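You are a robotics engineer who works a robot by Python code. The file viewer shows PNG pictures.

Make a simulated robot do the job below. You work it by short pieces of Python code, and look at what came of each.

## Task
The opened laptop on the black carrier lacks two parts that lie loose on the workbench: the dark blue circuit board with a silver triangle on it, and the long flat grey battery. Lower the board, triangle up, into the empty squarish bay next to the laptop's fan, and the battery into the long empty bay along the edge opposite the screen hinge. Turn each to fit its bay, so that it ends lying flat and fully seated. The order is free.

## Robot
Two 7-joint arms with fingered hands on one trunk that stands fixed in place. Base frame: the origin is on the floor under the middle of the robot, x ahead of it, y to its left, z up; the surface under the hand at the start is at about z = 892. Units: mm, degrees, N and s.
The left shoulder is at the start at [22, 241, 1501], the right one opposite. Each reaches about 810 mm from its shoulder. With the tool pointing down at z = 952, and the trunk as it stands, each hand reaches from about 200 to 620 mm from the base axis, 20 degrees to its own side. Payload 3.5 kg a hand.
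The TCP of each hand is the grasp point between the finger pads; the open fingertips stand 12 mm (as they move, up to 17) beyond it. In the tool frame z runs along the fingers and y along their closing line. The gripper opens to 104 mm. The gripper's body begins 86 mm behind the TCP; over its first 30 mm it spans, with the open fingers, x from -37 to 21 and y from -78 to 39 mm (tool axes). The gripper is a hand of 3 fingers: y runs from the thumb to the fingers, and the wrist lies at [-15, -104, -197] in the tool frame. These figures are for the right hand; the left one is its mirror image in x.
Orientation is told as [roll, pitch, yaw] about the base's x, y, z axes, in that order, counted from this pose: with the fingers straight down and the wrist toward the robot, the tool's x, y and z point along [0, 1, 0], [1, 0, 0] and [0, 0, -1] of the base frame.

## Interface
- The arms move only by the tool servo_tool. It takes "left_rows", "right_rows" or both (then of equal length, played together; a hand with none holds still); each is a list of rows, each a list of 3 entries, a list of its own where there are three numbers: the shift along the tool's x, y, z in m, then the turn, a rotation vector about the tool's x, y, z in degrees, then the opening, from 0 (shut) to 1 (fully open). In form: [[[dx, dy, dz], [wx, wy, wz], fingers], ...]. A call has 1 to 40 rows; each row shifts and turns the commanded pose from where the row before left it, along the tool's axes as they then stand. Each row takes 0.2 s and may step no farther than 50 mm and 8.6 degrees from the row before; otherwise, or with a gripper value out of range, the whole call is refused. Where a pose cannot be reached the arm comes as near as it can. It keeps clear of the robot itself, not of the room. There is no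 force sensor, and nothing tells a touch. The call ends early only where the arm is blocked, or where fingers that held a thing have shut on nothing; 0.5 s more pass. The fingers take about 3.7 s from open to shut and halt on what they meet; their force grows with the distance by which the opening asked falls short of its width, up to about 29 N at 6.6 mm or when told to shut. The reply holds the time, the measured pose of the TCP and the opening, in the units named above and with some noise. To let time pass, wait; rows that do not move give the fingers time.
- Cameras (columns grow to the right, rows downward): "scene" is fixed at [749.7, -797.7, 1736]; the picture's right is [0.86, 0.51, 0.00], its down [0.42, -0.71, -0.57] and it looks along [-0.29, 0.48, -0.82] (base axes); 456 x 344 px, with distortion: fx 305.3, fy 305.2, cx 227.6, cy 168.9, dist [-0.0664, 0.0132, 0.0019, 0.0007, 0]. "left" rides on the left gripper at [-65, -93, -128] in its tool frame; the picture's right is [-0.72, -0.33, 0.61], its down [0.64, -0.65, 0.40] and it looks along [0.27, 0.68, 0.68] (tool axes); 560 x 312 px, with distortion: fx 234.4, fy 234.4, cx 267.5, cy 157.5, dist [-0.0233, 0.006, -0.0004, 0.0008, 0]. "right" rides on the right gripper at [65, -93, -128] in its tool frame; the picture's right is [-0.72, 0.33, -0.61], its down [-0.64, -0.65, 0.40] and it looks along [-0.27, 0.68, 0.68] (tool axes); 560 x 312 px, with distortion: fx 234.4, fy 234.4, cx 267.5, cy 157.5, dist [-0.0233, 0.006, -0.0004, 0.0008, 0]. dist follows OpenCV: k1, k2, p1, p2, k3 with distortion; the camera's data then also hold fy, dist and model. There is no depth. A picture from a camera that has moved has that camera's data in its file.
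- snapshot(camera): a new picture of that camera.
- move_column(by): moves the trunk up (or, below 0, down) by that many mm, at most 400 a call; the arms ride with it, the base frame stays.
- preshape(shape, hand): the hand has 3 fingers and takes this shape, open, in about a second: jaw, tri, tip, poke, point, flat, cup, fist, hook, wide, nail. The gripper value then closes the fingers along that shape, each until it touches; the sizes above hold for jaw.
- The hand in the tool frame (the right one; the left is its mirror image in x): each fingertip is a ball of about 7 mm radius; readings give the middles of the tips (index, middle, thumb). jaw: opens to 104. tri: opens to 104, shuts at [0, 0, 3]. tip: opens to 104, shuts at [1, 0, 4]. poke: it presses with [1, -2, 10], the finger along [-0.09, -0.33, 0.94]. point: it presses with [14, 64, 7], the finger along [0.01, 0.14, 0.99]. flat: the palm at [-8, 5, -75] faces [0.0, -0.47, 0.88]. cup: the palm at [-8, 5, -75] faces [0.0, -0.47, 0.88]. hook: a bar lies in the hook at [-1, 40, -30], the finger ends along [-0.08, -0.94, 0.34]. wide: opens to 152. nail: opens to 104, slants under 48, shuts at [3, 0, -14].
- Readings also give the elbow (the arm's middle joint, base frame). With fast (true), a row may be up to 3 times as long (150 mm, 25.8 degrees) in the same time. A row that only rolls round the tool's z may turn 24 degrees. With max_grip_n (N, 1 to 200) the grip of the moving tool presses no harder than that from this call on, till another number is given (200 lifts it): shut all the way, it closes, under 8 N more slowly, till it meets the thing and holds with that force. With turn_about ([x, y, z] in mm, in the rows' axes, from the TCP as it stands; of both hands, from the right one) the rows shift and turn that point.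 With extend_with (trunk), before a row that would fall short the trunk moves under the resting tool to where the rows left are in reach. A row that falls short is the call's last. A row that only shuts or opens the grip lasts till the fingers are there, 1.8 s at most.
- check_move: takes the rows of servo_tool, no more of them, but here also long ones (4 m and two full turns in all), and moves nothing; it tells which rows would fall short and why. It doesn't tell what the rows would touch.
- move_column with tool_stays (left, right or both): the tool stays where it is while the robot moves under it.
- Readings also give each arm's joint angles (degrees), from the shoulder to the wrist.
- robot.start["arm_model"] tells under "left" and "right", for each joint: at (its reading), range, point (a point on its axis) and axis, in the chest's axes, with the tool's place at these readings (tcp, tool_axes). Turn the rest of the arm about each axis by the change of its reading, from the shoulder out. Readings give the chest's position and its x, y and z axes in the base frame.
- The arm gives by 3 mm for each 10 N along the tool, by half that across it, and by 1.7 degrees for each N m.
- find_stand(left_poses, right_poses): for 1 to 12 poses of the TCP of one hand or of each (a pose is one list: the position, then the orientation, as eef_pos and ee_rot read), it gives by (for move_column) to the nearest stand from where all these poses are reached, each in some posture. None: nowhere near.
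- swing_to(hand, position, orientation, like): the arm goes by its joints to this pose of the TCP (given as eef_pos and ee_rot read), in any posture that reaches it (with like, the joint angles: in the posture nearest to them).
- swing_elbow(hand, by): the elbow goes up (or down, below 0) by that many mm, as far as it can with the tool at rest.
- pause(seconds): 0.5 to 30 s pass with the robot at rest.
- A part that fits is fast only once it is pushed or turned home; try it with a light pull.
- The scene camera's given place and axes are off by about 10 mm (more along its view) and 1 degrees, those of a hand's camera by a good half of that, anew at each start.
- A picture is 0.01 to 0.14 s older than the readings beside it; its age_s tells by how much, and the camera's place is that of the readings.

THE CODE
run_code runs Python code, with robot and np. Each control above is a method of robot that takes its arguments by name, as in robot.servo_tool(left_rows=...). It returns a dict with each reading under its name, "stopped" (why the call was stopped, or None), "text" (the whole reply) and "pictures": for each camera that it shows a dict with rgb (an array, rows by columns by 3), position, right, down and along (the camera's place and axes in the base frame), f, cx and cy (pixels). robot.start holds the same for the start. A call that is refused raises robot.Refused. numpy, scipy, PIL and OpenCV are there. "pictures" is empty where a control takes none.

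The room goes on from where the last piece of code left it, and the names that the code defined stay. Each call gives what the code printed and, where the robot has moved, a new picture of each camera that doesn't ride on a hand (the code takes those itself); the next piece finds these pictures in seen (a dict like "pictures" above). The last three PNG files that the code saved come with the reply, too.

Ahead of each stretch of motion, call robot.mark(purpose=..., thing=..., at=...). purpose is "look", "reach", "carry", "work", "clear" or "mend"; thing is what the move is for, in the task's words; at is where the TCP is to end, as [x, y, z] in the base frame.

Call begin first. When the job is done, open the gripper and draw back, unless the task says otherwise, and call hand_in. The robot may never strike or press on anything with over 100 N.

Request:
begin()

```text
The code runs in /workdir/runs/start0.
time: 0.0
left_eef_pos: [342.2, -47.5, 1179.5]
left_ee_rot: [0.0, 0.0, 0.1]
left_gripper_width: 103.5
left_shape: jaw
left_fingertips: [[-5.7, 58.0, 2.7], [10.8, 59.6, 4.6], [0.5, -58.6, 1.9]]
left_joint angles: [21.0, -6.1, -57.6, 112.6, -17.9, -107.9, 50.5]
left_elbow: [139.5, 182.8, 1230.1]
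right_eef_pos: [329.6, -376.3, 1202.2]
right_ee_rot: [0.0, 0.0, 0.1]
right_gripper_width: 103.7
right_shape: jaw
right_fingertips: [[5.3, 58.1, 3.0], [-11.3, 59.1, 4.3], [-0.1, -59.3, 2.5]]
right_joint angles: [-36.4, 66.3, 23.6, 135.8, 44.3, -62.6, 37.8]
right_elbow: [-22.5, -519.2, 1394.4]
trunk travel left (down, up): [-595.0, 159.0]
chest position: [2.1, 0.4, 1502.0]
chest axes: [[1.0, 0.0, -0.006], [0.0, 1.0, 0.0], [0.006, 0.0, 1.0]]
at 0 s; pictures: scene
```

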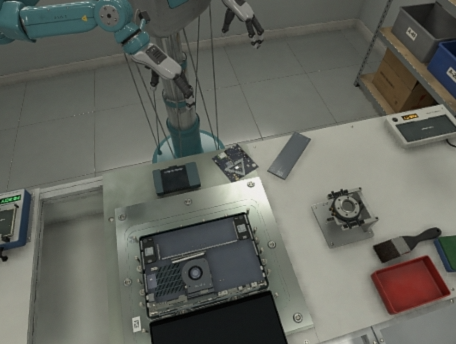

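```python
from PIL import Image
import cv2
print(robot.start.keys())
print(robot.start['text'])
print(robot.start['arm_model'])
P={}
for c in ['scene','left','right']:
    r=robot.snapshot(camera=c)
    p=r['pictures'][c]; P[c]=p
    print(c,{k:(v if k!='rgb' else v.shape) for k,v in p.items()})
    im=Image.fromarray(p['rgb']); im=im.resize((im.width*3,im.height*3),Image.BICUBIC); im.save(c+'0.png')
```

```text
dict_keys(['stopped', 'text', 'time', 'left_eef_pos', 'left_ee_rot', 'left_gripper_width', 'left_shape', 'left_fingertips', 'left_joint angles', 'left_elbow', 'right_eef_pos', 'right_ee_rot', 'right_gripper_width', 'right_shape', 'right_fingertips', 'right_joint angles', 'right_elbow', 'trunk travel left (down, up)', 'chest position', 'chest axes', 'pictures', 'arm_model'])
time: 0.0
left_eef_pos: [342.2, -47.5, 1179.5]
left_ee_rot: [0.0, 0.0, 0.1]
left_gripper_width: 103.5
left_shape: jaw
left_fingertips: [[-5.7, 58.0, 2.7], [10.8, 59.6, 4.6], [0.5, -58.6, 1.9]]
left_joint angles: [21.0, -6.1, -57.6, 112.6, -17.9, -107.9, 50.5]
left_elbow: [139.5, 182.8, 1230.1]
right_eef_pos: [329.6, -376.3, 1202.2]
right_ee_rot: [0.0, 0.0, 0.1]
right_gripper_width: 103.7
right_shape: jaw
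right_fingertips: [[5.3, 58.1, 3.0], [-11.3, 59.1, 4.3], [-0.1, -59.3, 2.5]]
right_joint angles: [-36.4, 66.3, 23.6, 135.8, 44.3, -62.6, 37.8]
right_elbow: [-22.5, -519.2, 1394.4]
trunk travel left (down, up): [-595.0, 159.0]
chest position: [2.1, 0.4, 1502.0]
chest axes: [[1.0, 0.0, -0.006], [0.0, 1.0, 0.0], [0.006, 0.0, 1.0]]
{'left': {'at': [21.0, -6.14, -57.59, 112.62, -17.91, -107.93, 50.45], 'range': [[-66.0, 170.0], [-23.0, 147.0], [-147.0, 147.0], [2.0, 144.0], [-164.0, 164.0], [-115.0, 115.0], [-172.0, 172.0]], 'point': [[20.0, 173.5, 0.0], [20.0, 240.5, 0.0], [52.2, 230.8, -84.0], [140.9, 184.2, -272.0], [181.8, 106.7, -239.0], [237.6, -32.2, -123.2], [271.0, -32.2, -166.9]], 'axis': [[0.0, -1.0, 0.0], [0.9336, 0.0, 0.3584], [-0.3563, 0.1069, 0.9282], [-0.8087, -0.5329, -0.249], [-0.295, 0.7337, -0.6121], [-0.613, -0.6367, -0.4677], [-0.6065, -0.0001, 0.7951]], 'slides': [False, False, False, False, False, False, False], 'tcp': [343.2, -47.3, -319.8], 'tool_axes': [[-0.0001, 1.0, 0.0001], [1.0, 0.0001, 0.0059], [0.0059, 0.0001, -1.0]]}, 'right': {'at': [-36.38, 66.34, 23.58, 135.84, 44.28, -62.55, 37.82], 'range': [[-66.0, 170.0], [-23.0, 147.0], [-147.0, 147.0], [2.0, 144.0], [-164.0, 164.0], [-115.0, 115.0], [-172.0, 172.0]], 'point': [[20.0, -173.5, 0.0], [20.0, -240.5, 0.0], [-1.5, -323.4, -29.2], [-24.4, -521.4, -104.6], [65.1, -494.5, -111.0], [223.4, -391.2, -99.8], [256.7, -391.2, -143.6]], 'axis': [[0.0, -1.0, 0.0], [-0.8051, 0.0, 0.5931], [-0.238, -0.9159, -0.3231], [0.1757, -0.3678, 0.9131], [0.8362, 0.5452, 0.0587], [0.4885, -0.7893, 0.3721], [0.6066, 0.0006, -0.795]], 'slides': [False, False, False, False, False, False, False], 'tcp': [329.0, -376.0, -296.5], 'tool_axes': [[-0.0013, 1.0, -0.0002], [1.0, 0.0013, 0.0059], [0.0059, -0.0002, -1.0]]}}
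scene {'position': array([ 749.7, -797.7, 1736. ]), 'right': array([0.8572, 0.5149, 0.    ]), 'down': array([ 0.4247, -0.707 , -0.5654]), 'along': array([-0.2912,  0.4847, -0.8248]), 'f': 305.3, 'cx': 227.6, 'cy': 168.9, 'fy': 305.2, 'dist': array([-0.0664,  0.0132,  0.0019,  0.0007,  0.    ]), 'model': 'radial', 'age_s': 0.076, 'rgb': (344, 456, 3)}
left {'position': array([ 249.8, -112. , 1307.3]), 'right': array([-0.326 , -0.7196, -0.613 ]), 'down': array([-0.6534,  0.6401, -0.4041]), 'along': array([ 0.6832,  0.2687, -0.6789]), 'f': 234.4, 'cx': 267.5, 'cy': 157.5, 'fy': 234.4, 'dist': array([-0.0233,  0.006 , -0.0004,  0.0008,  0.    ]), 'model': 'radial', 'age_s': 0.038, 'rgb': (312, 560, 3)}
right {'position': array([ 237.4, -310.5, 1330.9]), 'right': array([ 0.3263, -0.7199,  0.6126]), 'down': array([-0.6525, -0.6405, -0.4052]), 'along': array([ 0.684 , -0.2675, -0.6787]), 'f': 234.4, 'cx': 267.5, 'cy': 157.5, 'fy': 234.4, 'dist': array([-0.0233,  0.006 , -0.0004,  0.0008,  0.    ]), 'model': 'radial', 'age_s': 0.053, 'rgb': (312, 560, 3)}
at 0 s; pictures: scene0.png, left0.png, right0.png
```

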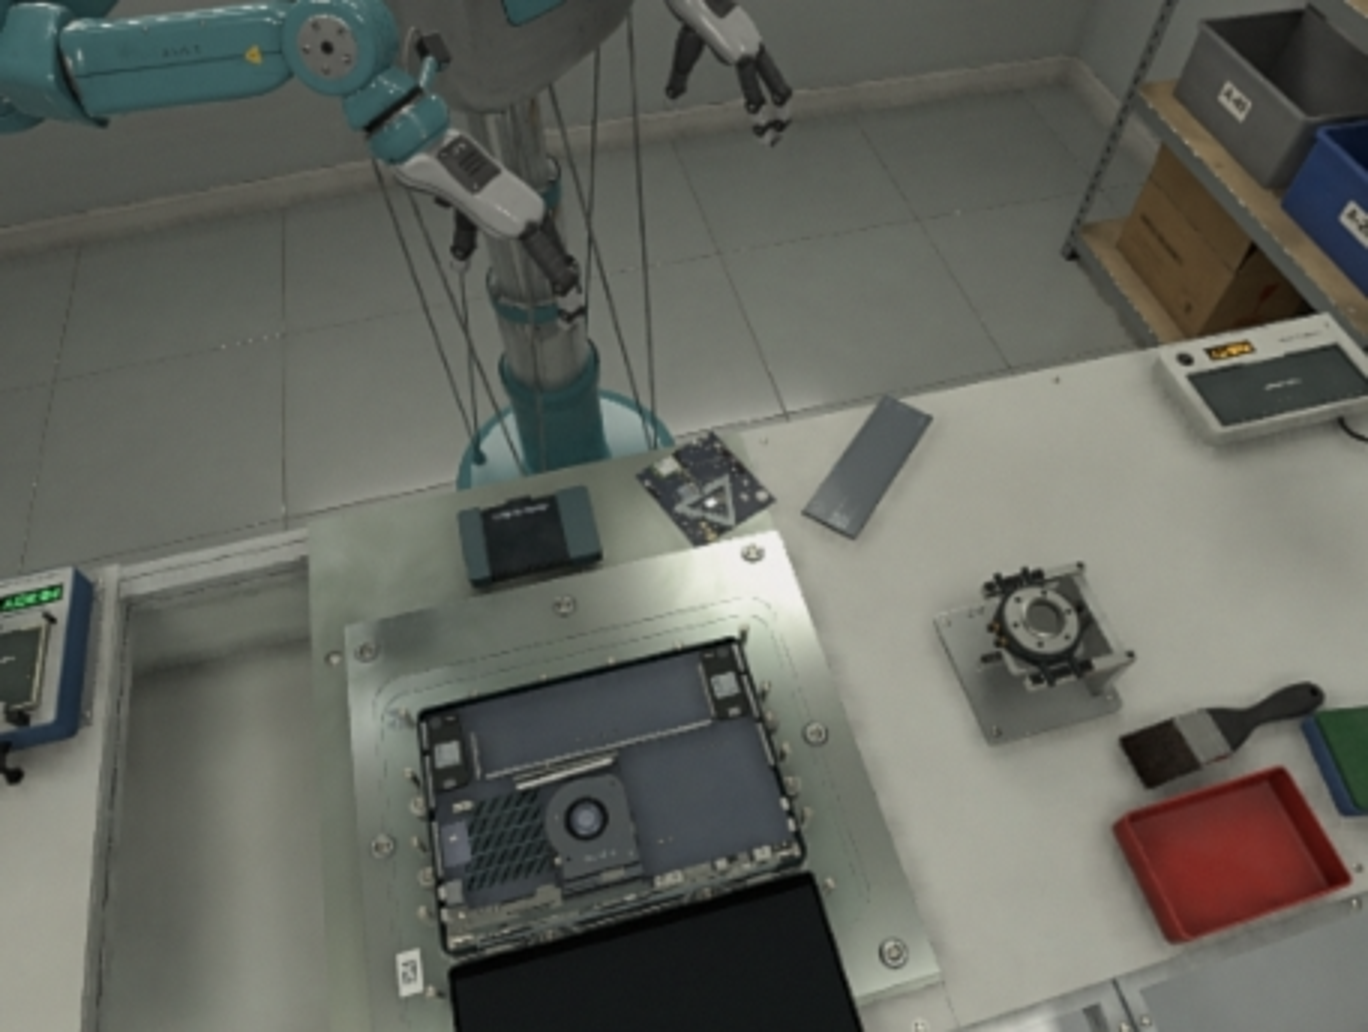

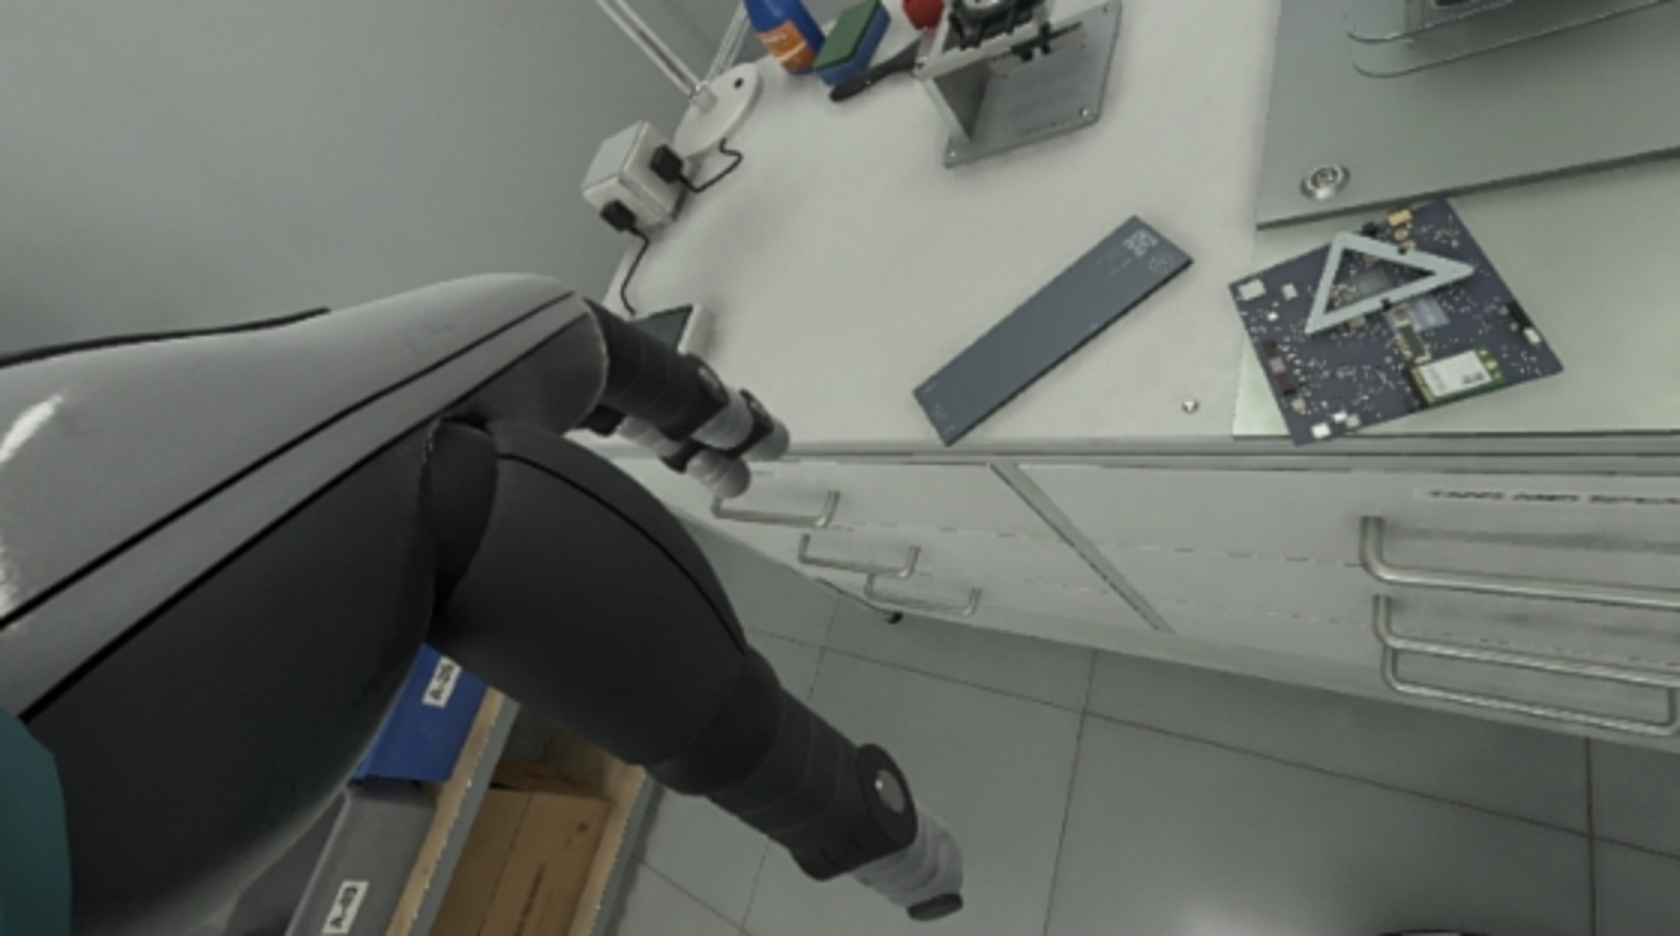

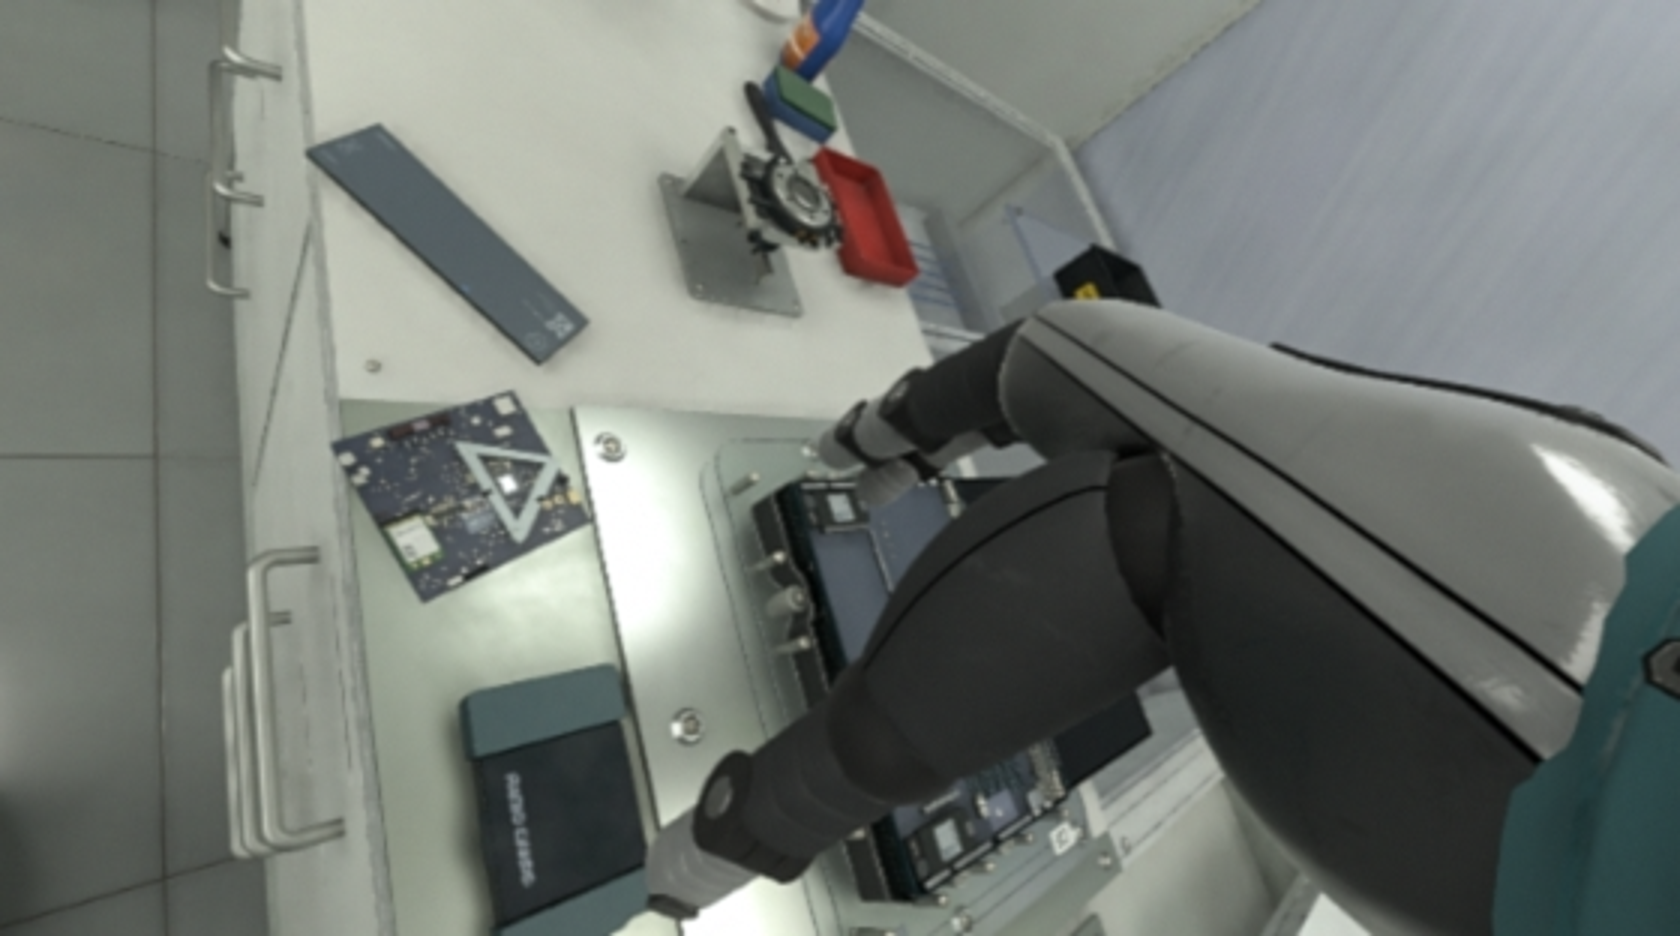

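```python
from scipy.spatial.transform import Rotation as Rot
from PIL import ImageDraw
def snap(c,n=6):
    ims=[];ps=[]
    for i in range(n):
        r=robot.snapshot(camera=c); p=r['pictures'][c]; ims.append(p['rgb'].astype(float)); ps.append(p)
    q=dict(p); q['rgb']=np.clip(np.mean(ims,0)+.5,0,255).astype(np.uint8)
    for k in ['position','right','down','along']: q[k]=np.mean([pp[k] for pp in ps],0)
    q['reply']={k:v for k,v in r.items() if k!='pictures'}
    return q
def camR(p):
    R=np.array([p['right'],p['down'],p['along']],float); u,s,vt=np.linalg.svd(R); return u@vt
def K(p): return np.array([[p['f'],0,p['cx']],[0,p['fy'],p['cy']],[0,0,1]])
def proj(p,X):
    X=np.atleast_2d(np.array(X,float)); c=(X-p['position'])@camR(p).T
    x=c[:,0]/c[:,2];y=c[:,1]/c[:,2];k1,k2,p1,p2,k3=p['dist'];r2=x*x+y*y
    f=1+k1*r2+k2*r2**2+k3*r2**3
    xd=x*f+2*p1*x*y+p2*(r2+2*x*x);yd=y*f+p1*(r2+2*y*y)+2*p2*x*y
    return np.stack([p['f']*xd+p['cx'],p['fy']*yd+p['cy']],1)
def ray(p,uv):
    uv=np.array(uv,float).reshape(-1,1,2)
    n=cv2.undistortPointsIter(uv,K(p),np.array(p['dist'],float),None,None,(3,50,1e-9)).reshape(-1,2)
    d=np.c_[n,np.ones(len(n))]@camR(p); return d/np.linalg.norm(d,axis=1,keepdims=True)
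def onz(p,uv,z):
    d=ray(p,uv); t=(z-p['position'][2])/d[:,2]; return p['position']+d*t[:,None]
def tri(obs):
    A=np.zeros((3,3));b=np.zeros(3)
    for p,uv in obs:
        d=ray(p,uv)[0];M=np.eye(3)-np.outer(d,d);A+=M;b+=M@p['position']
    X=np.linalg.solve(A,b)
    return X,[np.round(proj(p,X)[0]-uv,1) for p,uv in obs]
def ortho(p,z,x0,x1,y0,y1,s=3,grid=20,name=None,gain=1):
    # picture: up=+x, left=+y
    xs=np.arange(x1,x0,-1/s);ys=np.arange(y1,y0,-1/s)
    Y,X=np.meshgrid(ys,xs);uv=proj(p,np.c_[X.ravel(),Y.ravel(),np.full(X.size,z)]).astype(np.float32)
    im=cv2.remap(p['rgb'],uv[:,0].reshape(X.shape),uv[:,1].reshape(X.shape),cv2.INTER_CUBIC)
    im=np.clip(im.astype(float)*gain,0,255).astype(np.uint8)
    I=Image.fromarray(im);d=ImageDraw.Draw(I)
    if grid:
        for x in range(int(np.ceil(x0/grid))*grid,int(x1),grid):
            d.text((0,(x1-x)*s-5),str(x),fill=(255,255,0))
            for y in range(int(np.ceil(y0/grid))*grid,int(y1),grid):
                u,v=(y1-y)*s,(x1-x)*s; d.line([u-2,v,u+2,v],fill=(255,0,0));d.line([u,v-2,u,v+2],fill=(255,0,0))
        for y in range(int(np.ceil(y0/grid))*grid,int(y1),grid): d.text(((y1-y)*s-10,0),str(y),fill=(255,255,0))
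    if name:I.save(name)
    return I
def crop(p,u0,u1,v0,v1,s=8,name=None,gain=1,pts=None,step=10,gamma=1,lines=None):
    a=p['rgb'][v0:v1,u0:u1].astype(float)
    a=np.clip(255*(a*gain/255)**gamma,0,255).astype(np.uint8)
    I=Image.fromarray(a).resize(((u1-u0)*s,(v1-v0)*s),Image.BICUBIC);d=ImageDraw.Draw(I)
    for u in range((u0//step+1)*step,u1,step):
        d.text(((u-u0+.5)*s-8,0),str(u),fill=(255,255,0))
        for v in range((v0//step+1)*step,v1,step):
            x,y=(u-u0+.5)*s,(v-v0+.5)*s;d.line([x-2,y,x+2,y],fill=(255,0,0));d.line([x,y-2,x,y+2],fill=(255,0,0))
    for v in range((v0//step+1)*step,v1,step): d.text((0,(v-v0+.5)*s-5),str(v),fill=(255,255,0))
    if pts is not None:
        for u,v in pts:
            x,y=(u-u0+.5)*s,(v-v0+.5)*s;d.ellipse([x-3,y-3,x+3,y+3],outline=(0,255,0))
    if lines is not None:
        for L in lines:
            d.line([((u-u0+.5)*s,(v-v0+.5)*s) for u,v in L],fill=(0,255,0))
    if name:I.save(name)
    return I
S0=snap('scene',16);L0=snap('left',12);R0=snap('right',12)
crop(S0,130,280,200,330,9,'a.png',gamma=.75)
crop(S0,200,320,120,195,11,'b.png',gamma=.8)
ortho(S0,892,200,750,-650,150,1.6,50,'c.png')
```

```text
at 0 s; pictures: a.png, b.png, c.png
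```

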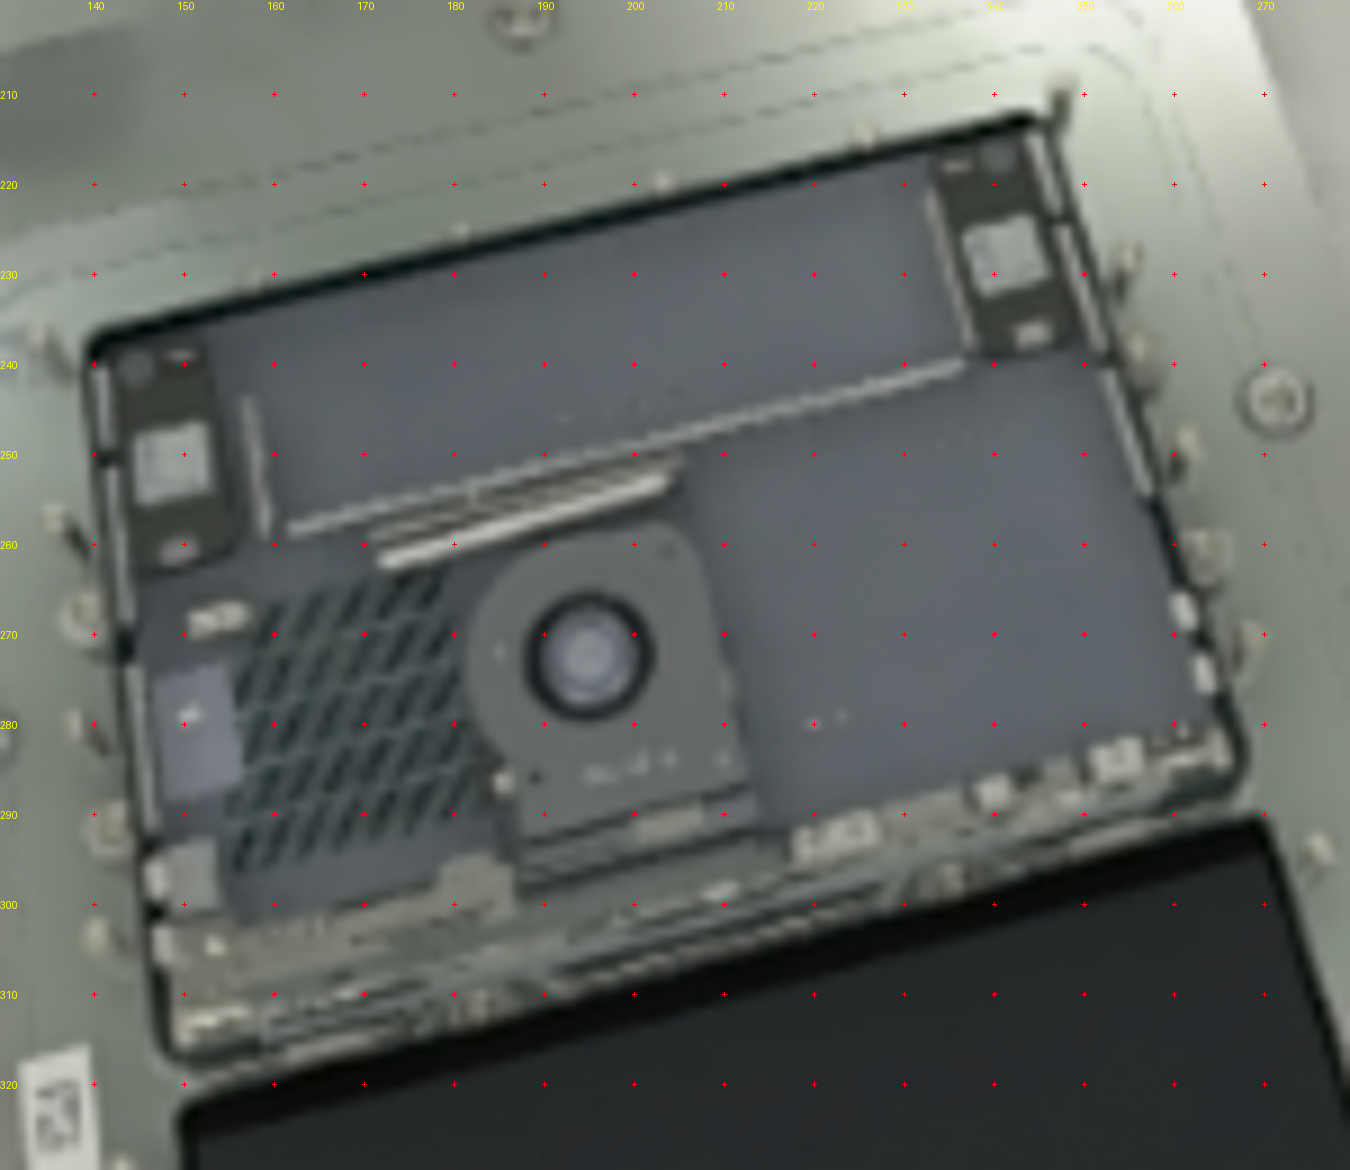

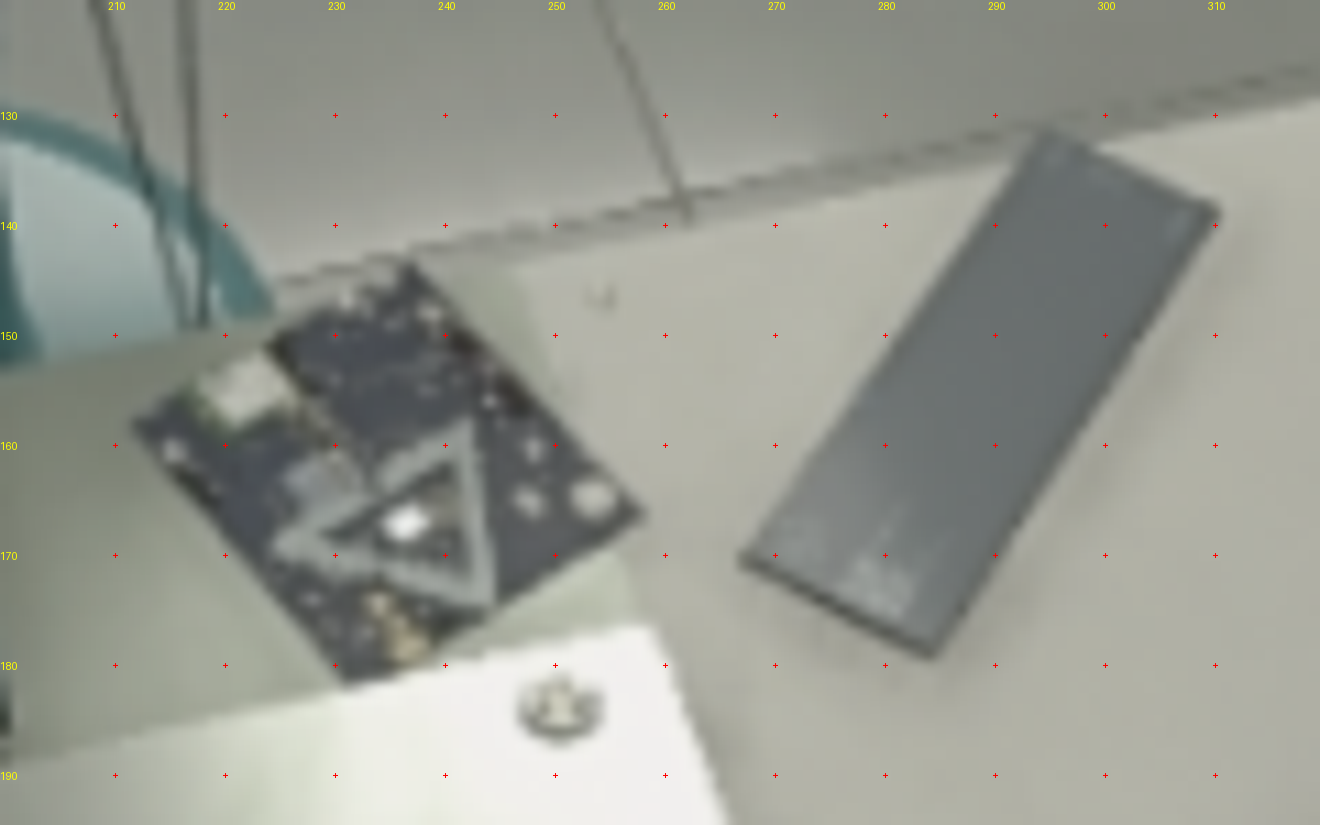

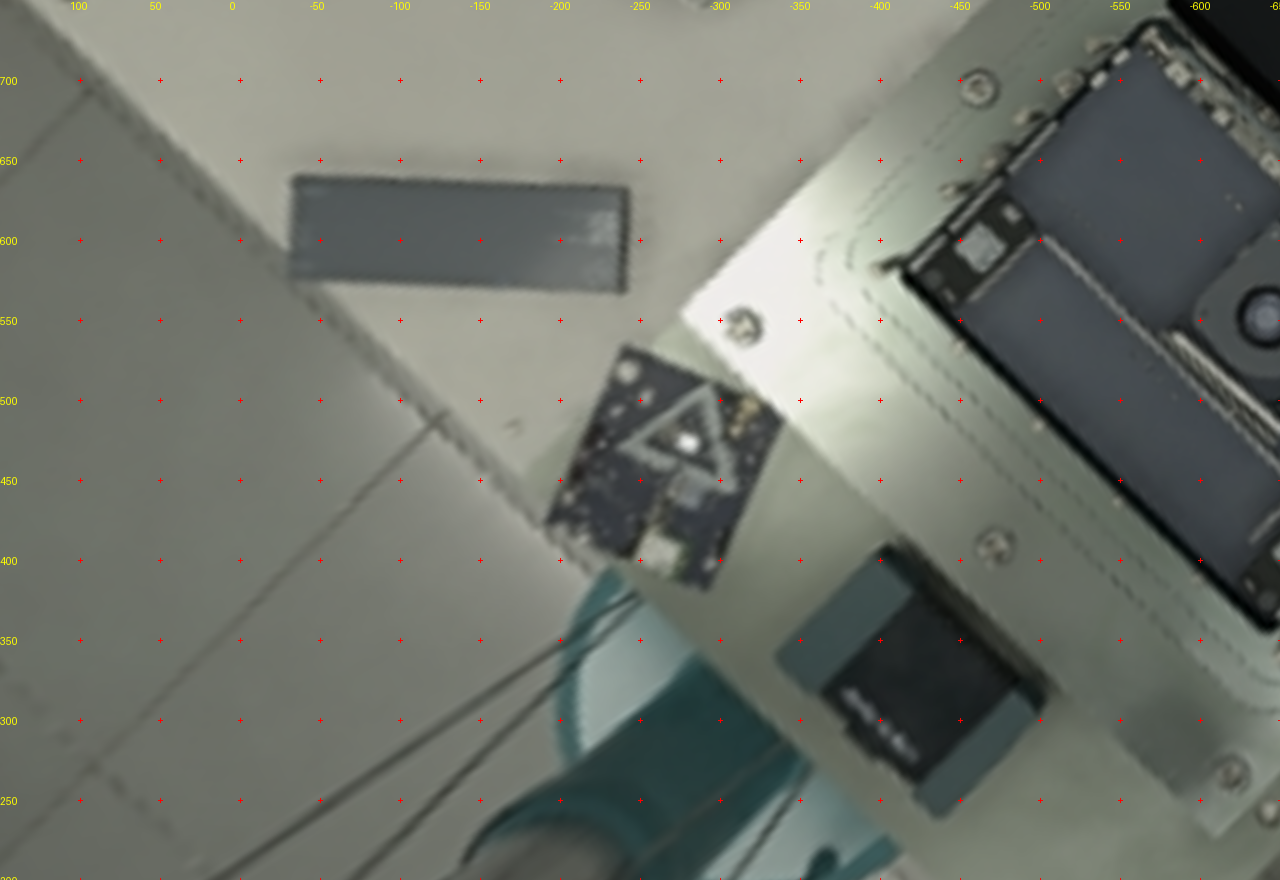

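```python
crop(L0,395,535,40,160,9,'a.png',gamma=.8)
crop(R0,95,225,115,215,10,'b.png',gamma=.8)
crop(R0,225,390,140,312,7,'c.png',gamma=.7)
```

```text
at 0 s; pictures: a.png, b.png, c.png
```

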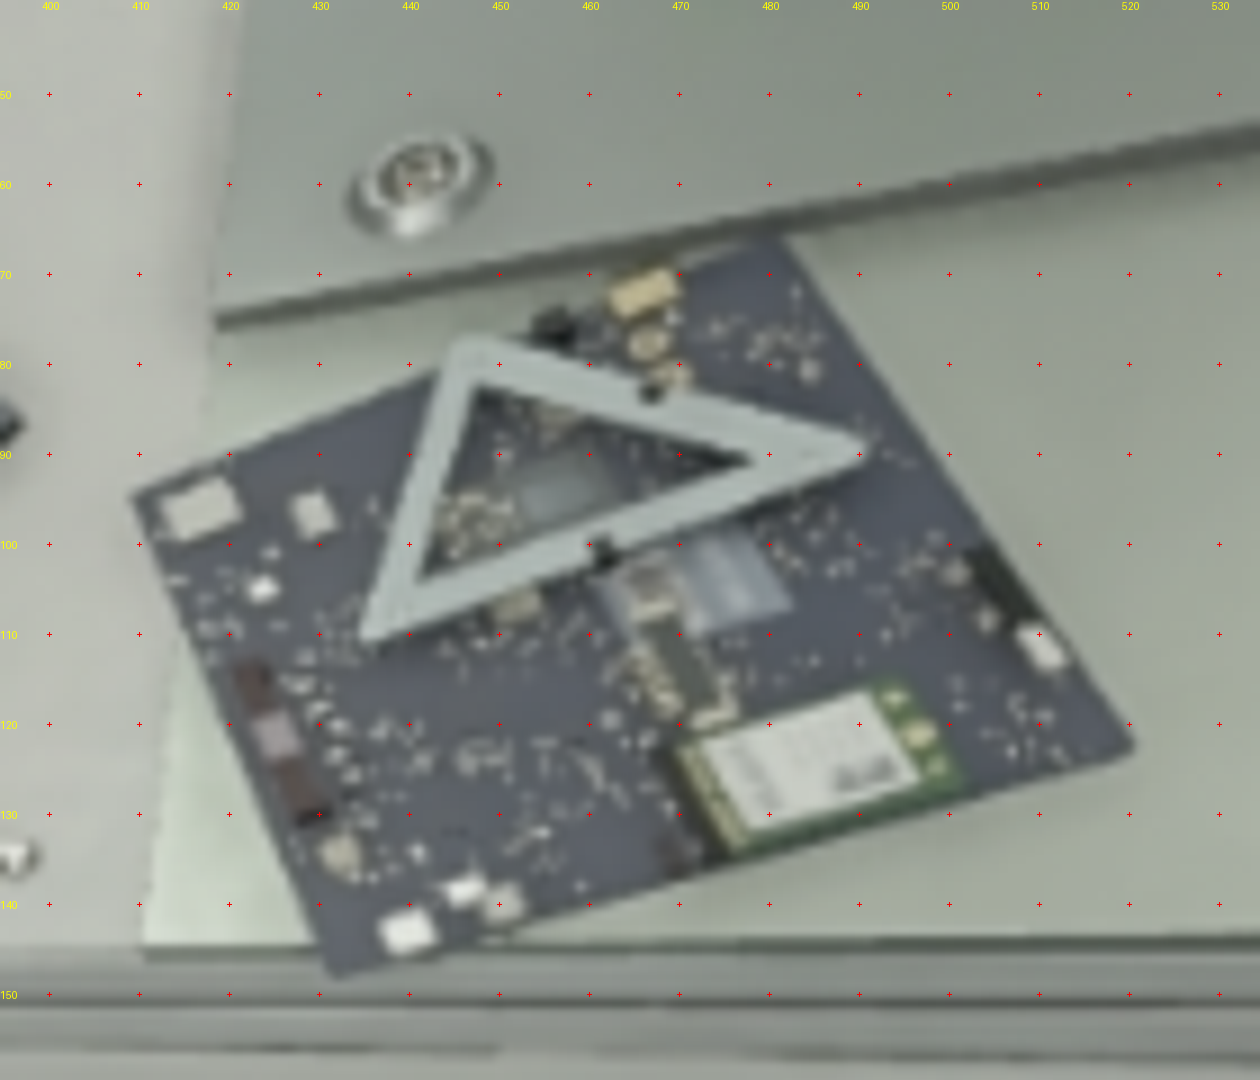

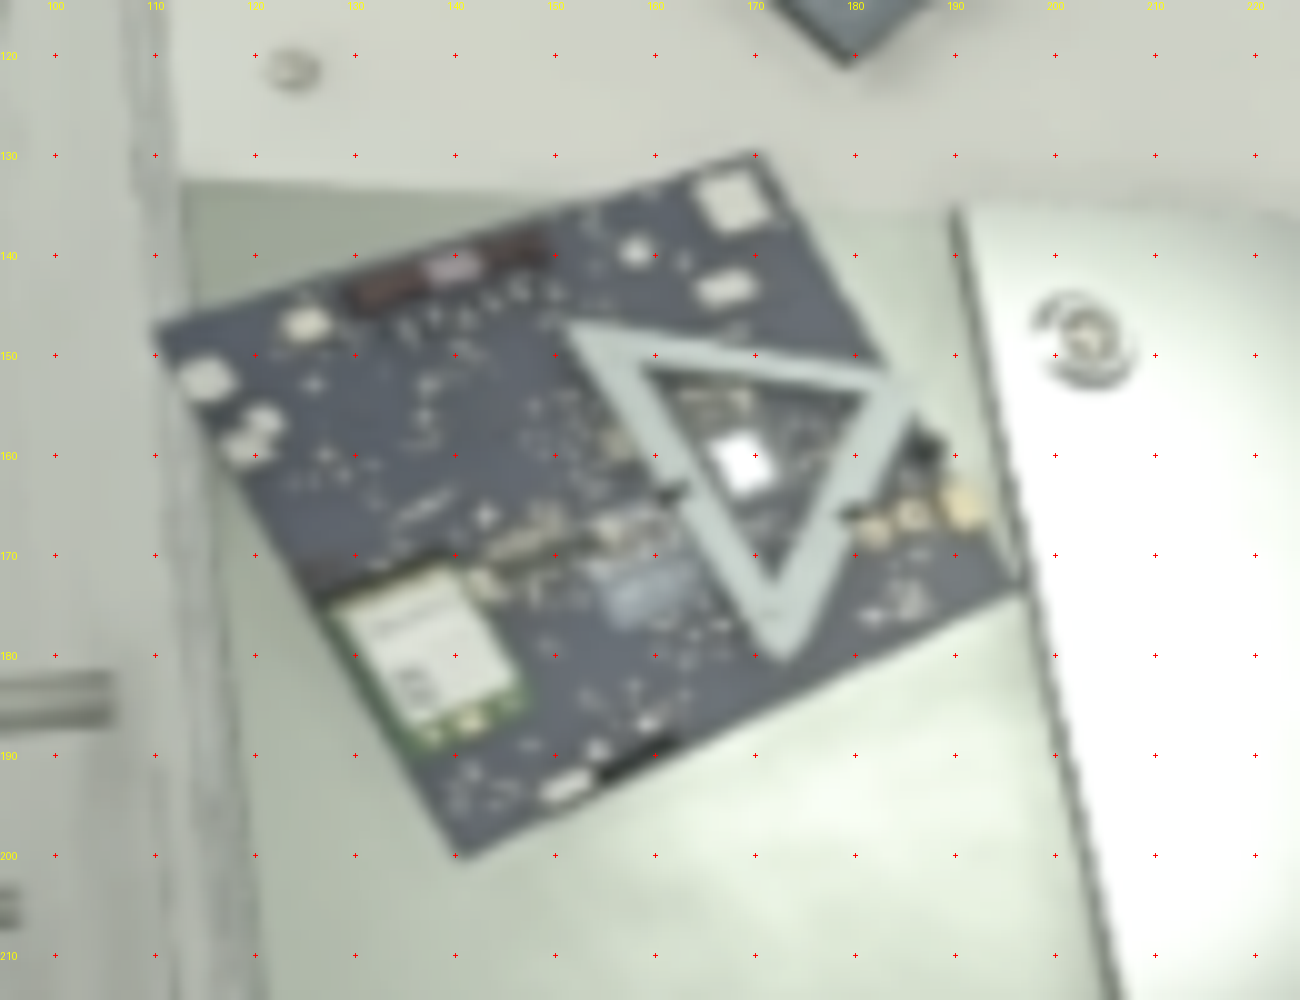

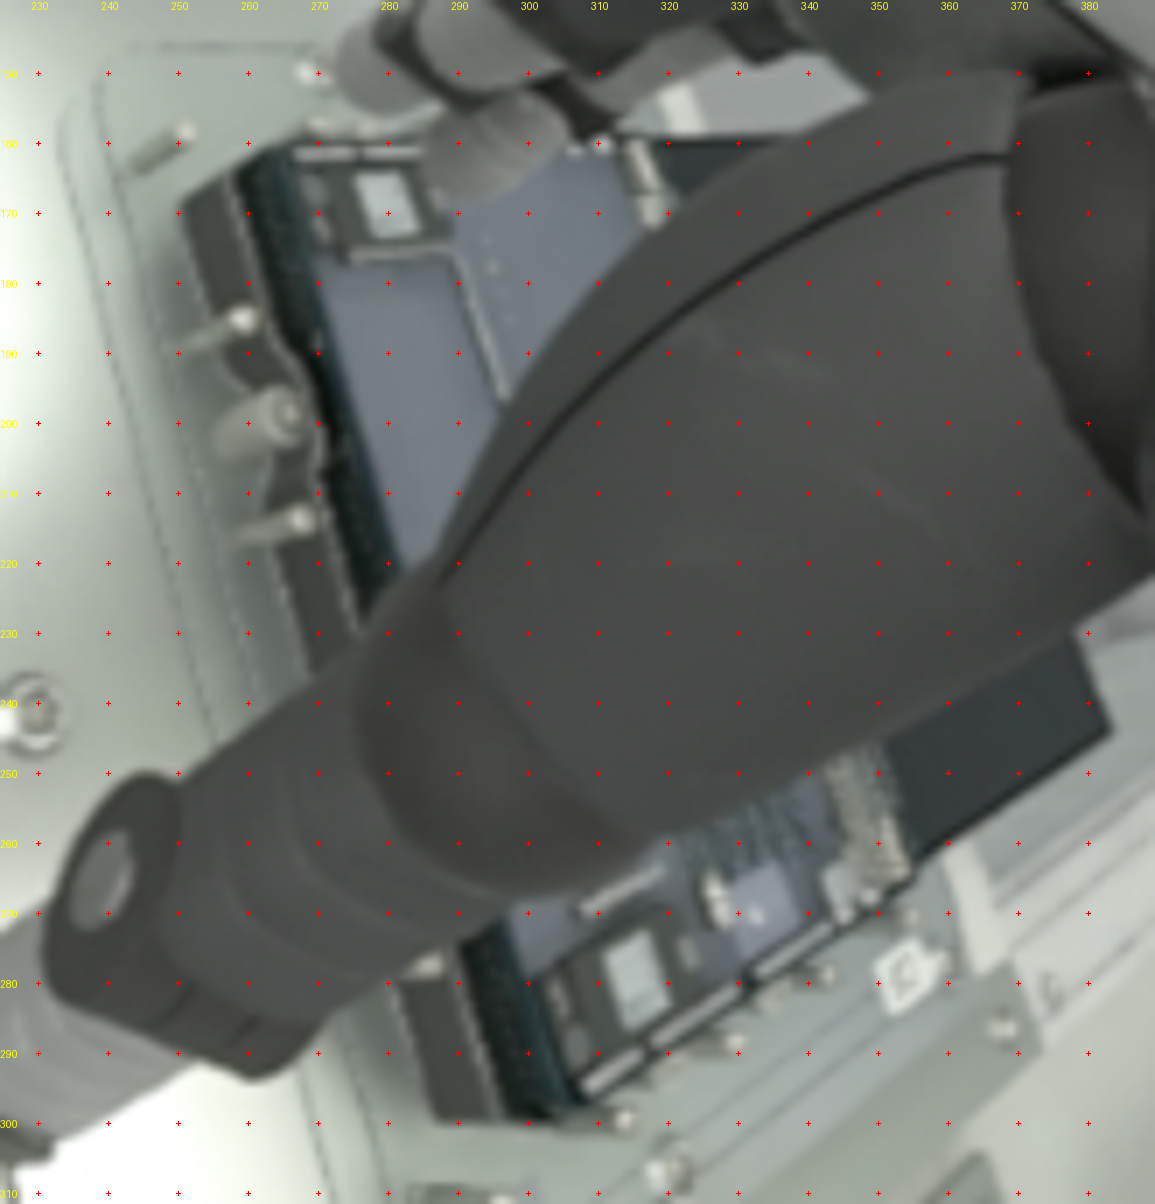

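```python
crop(L0,290,420,55,160,10,'a.png',gamma=.8)
crop(R0,90,210,30,135,10,'b.png',gamma=.8)
ortho(S0,930,300,800,-850,-350,2.4,50,'c.png',gain=1.4)
```

```text
at 0 s; pictures: a.png, b.png, c.png
```

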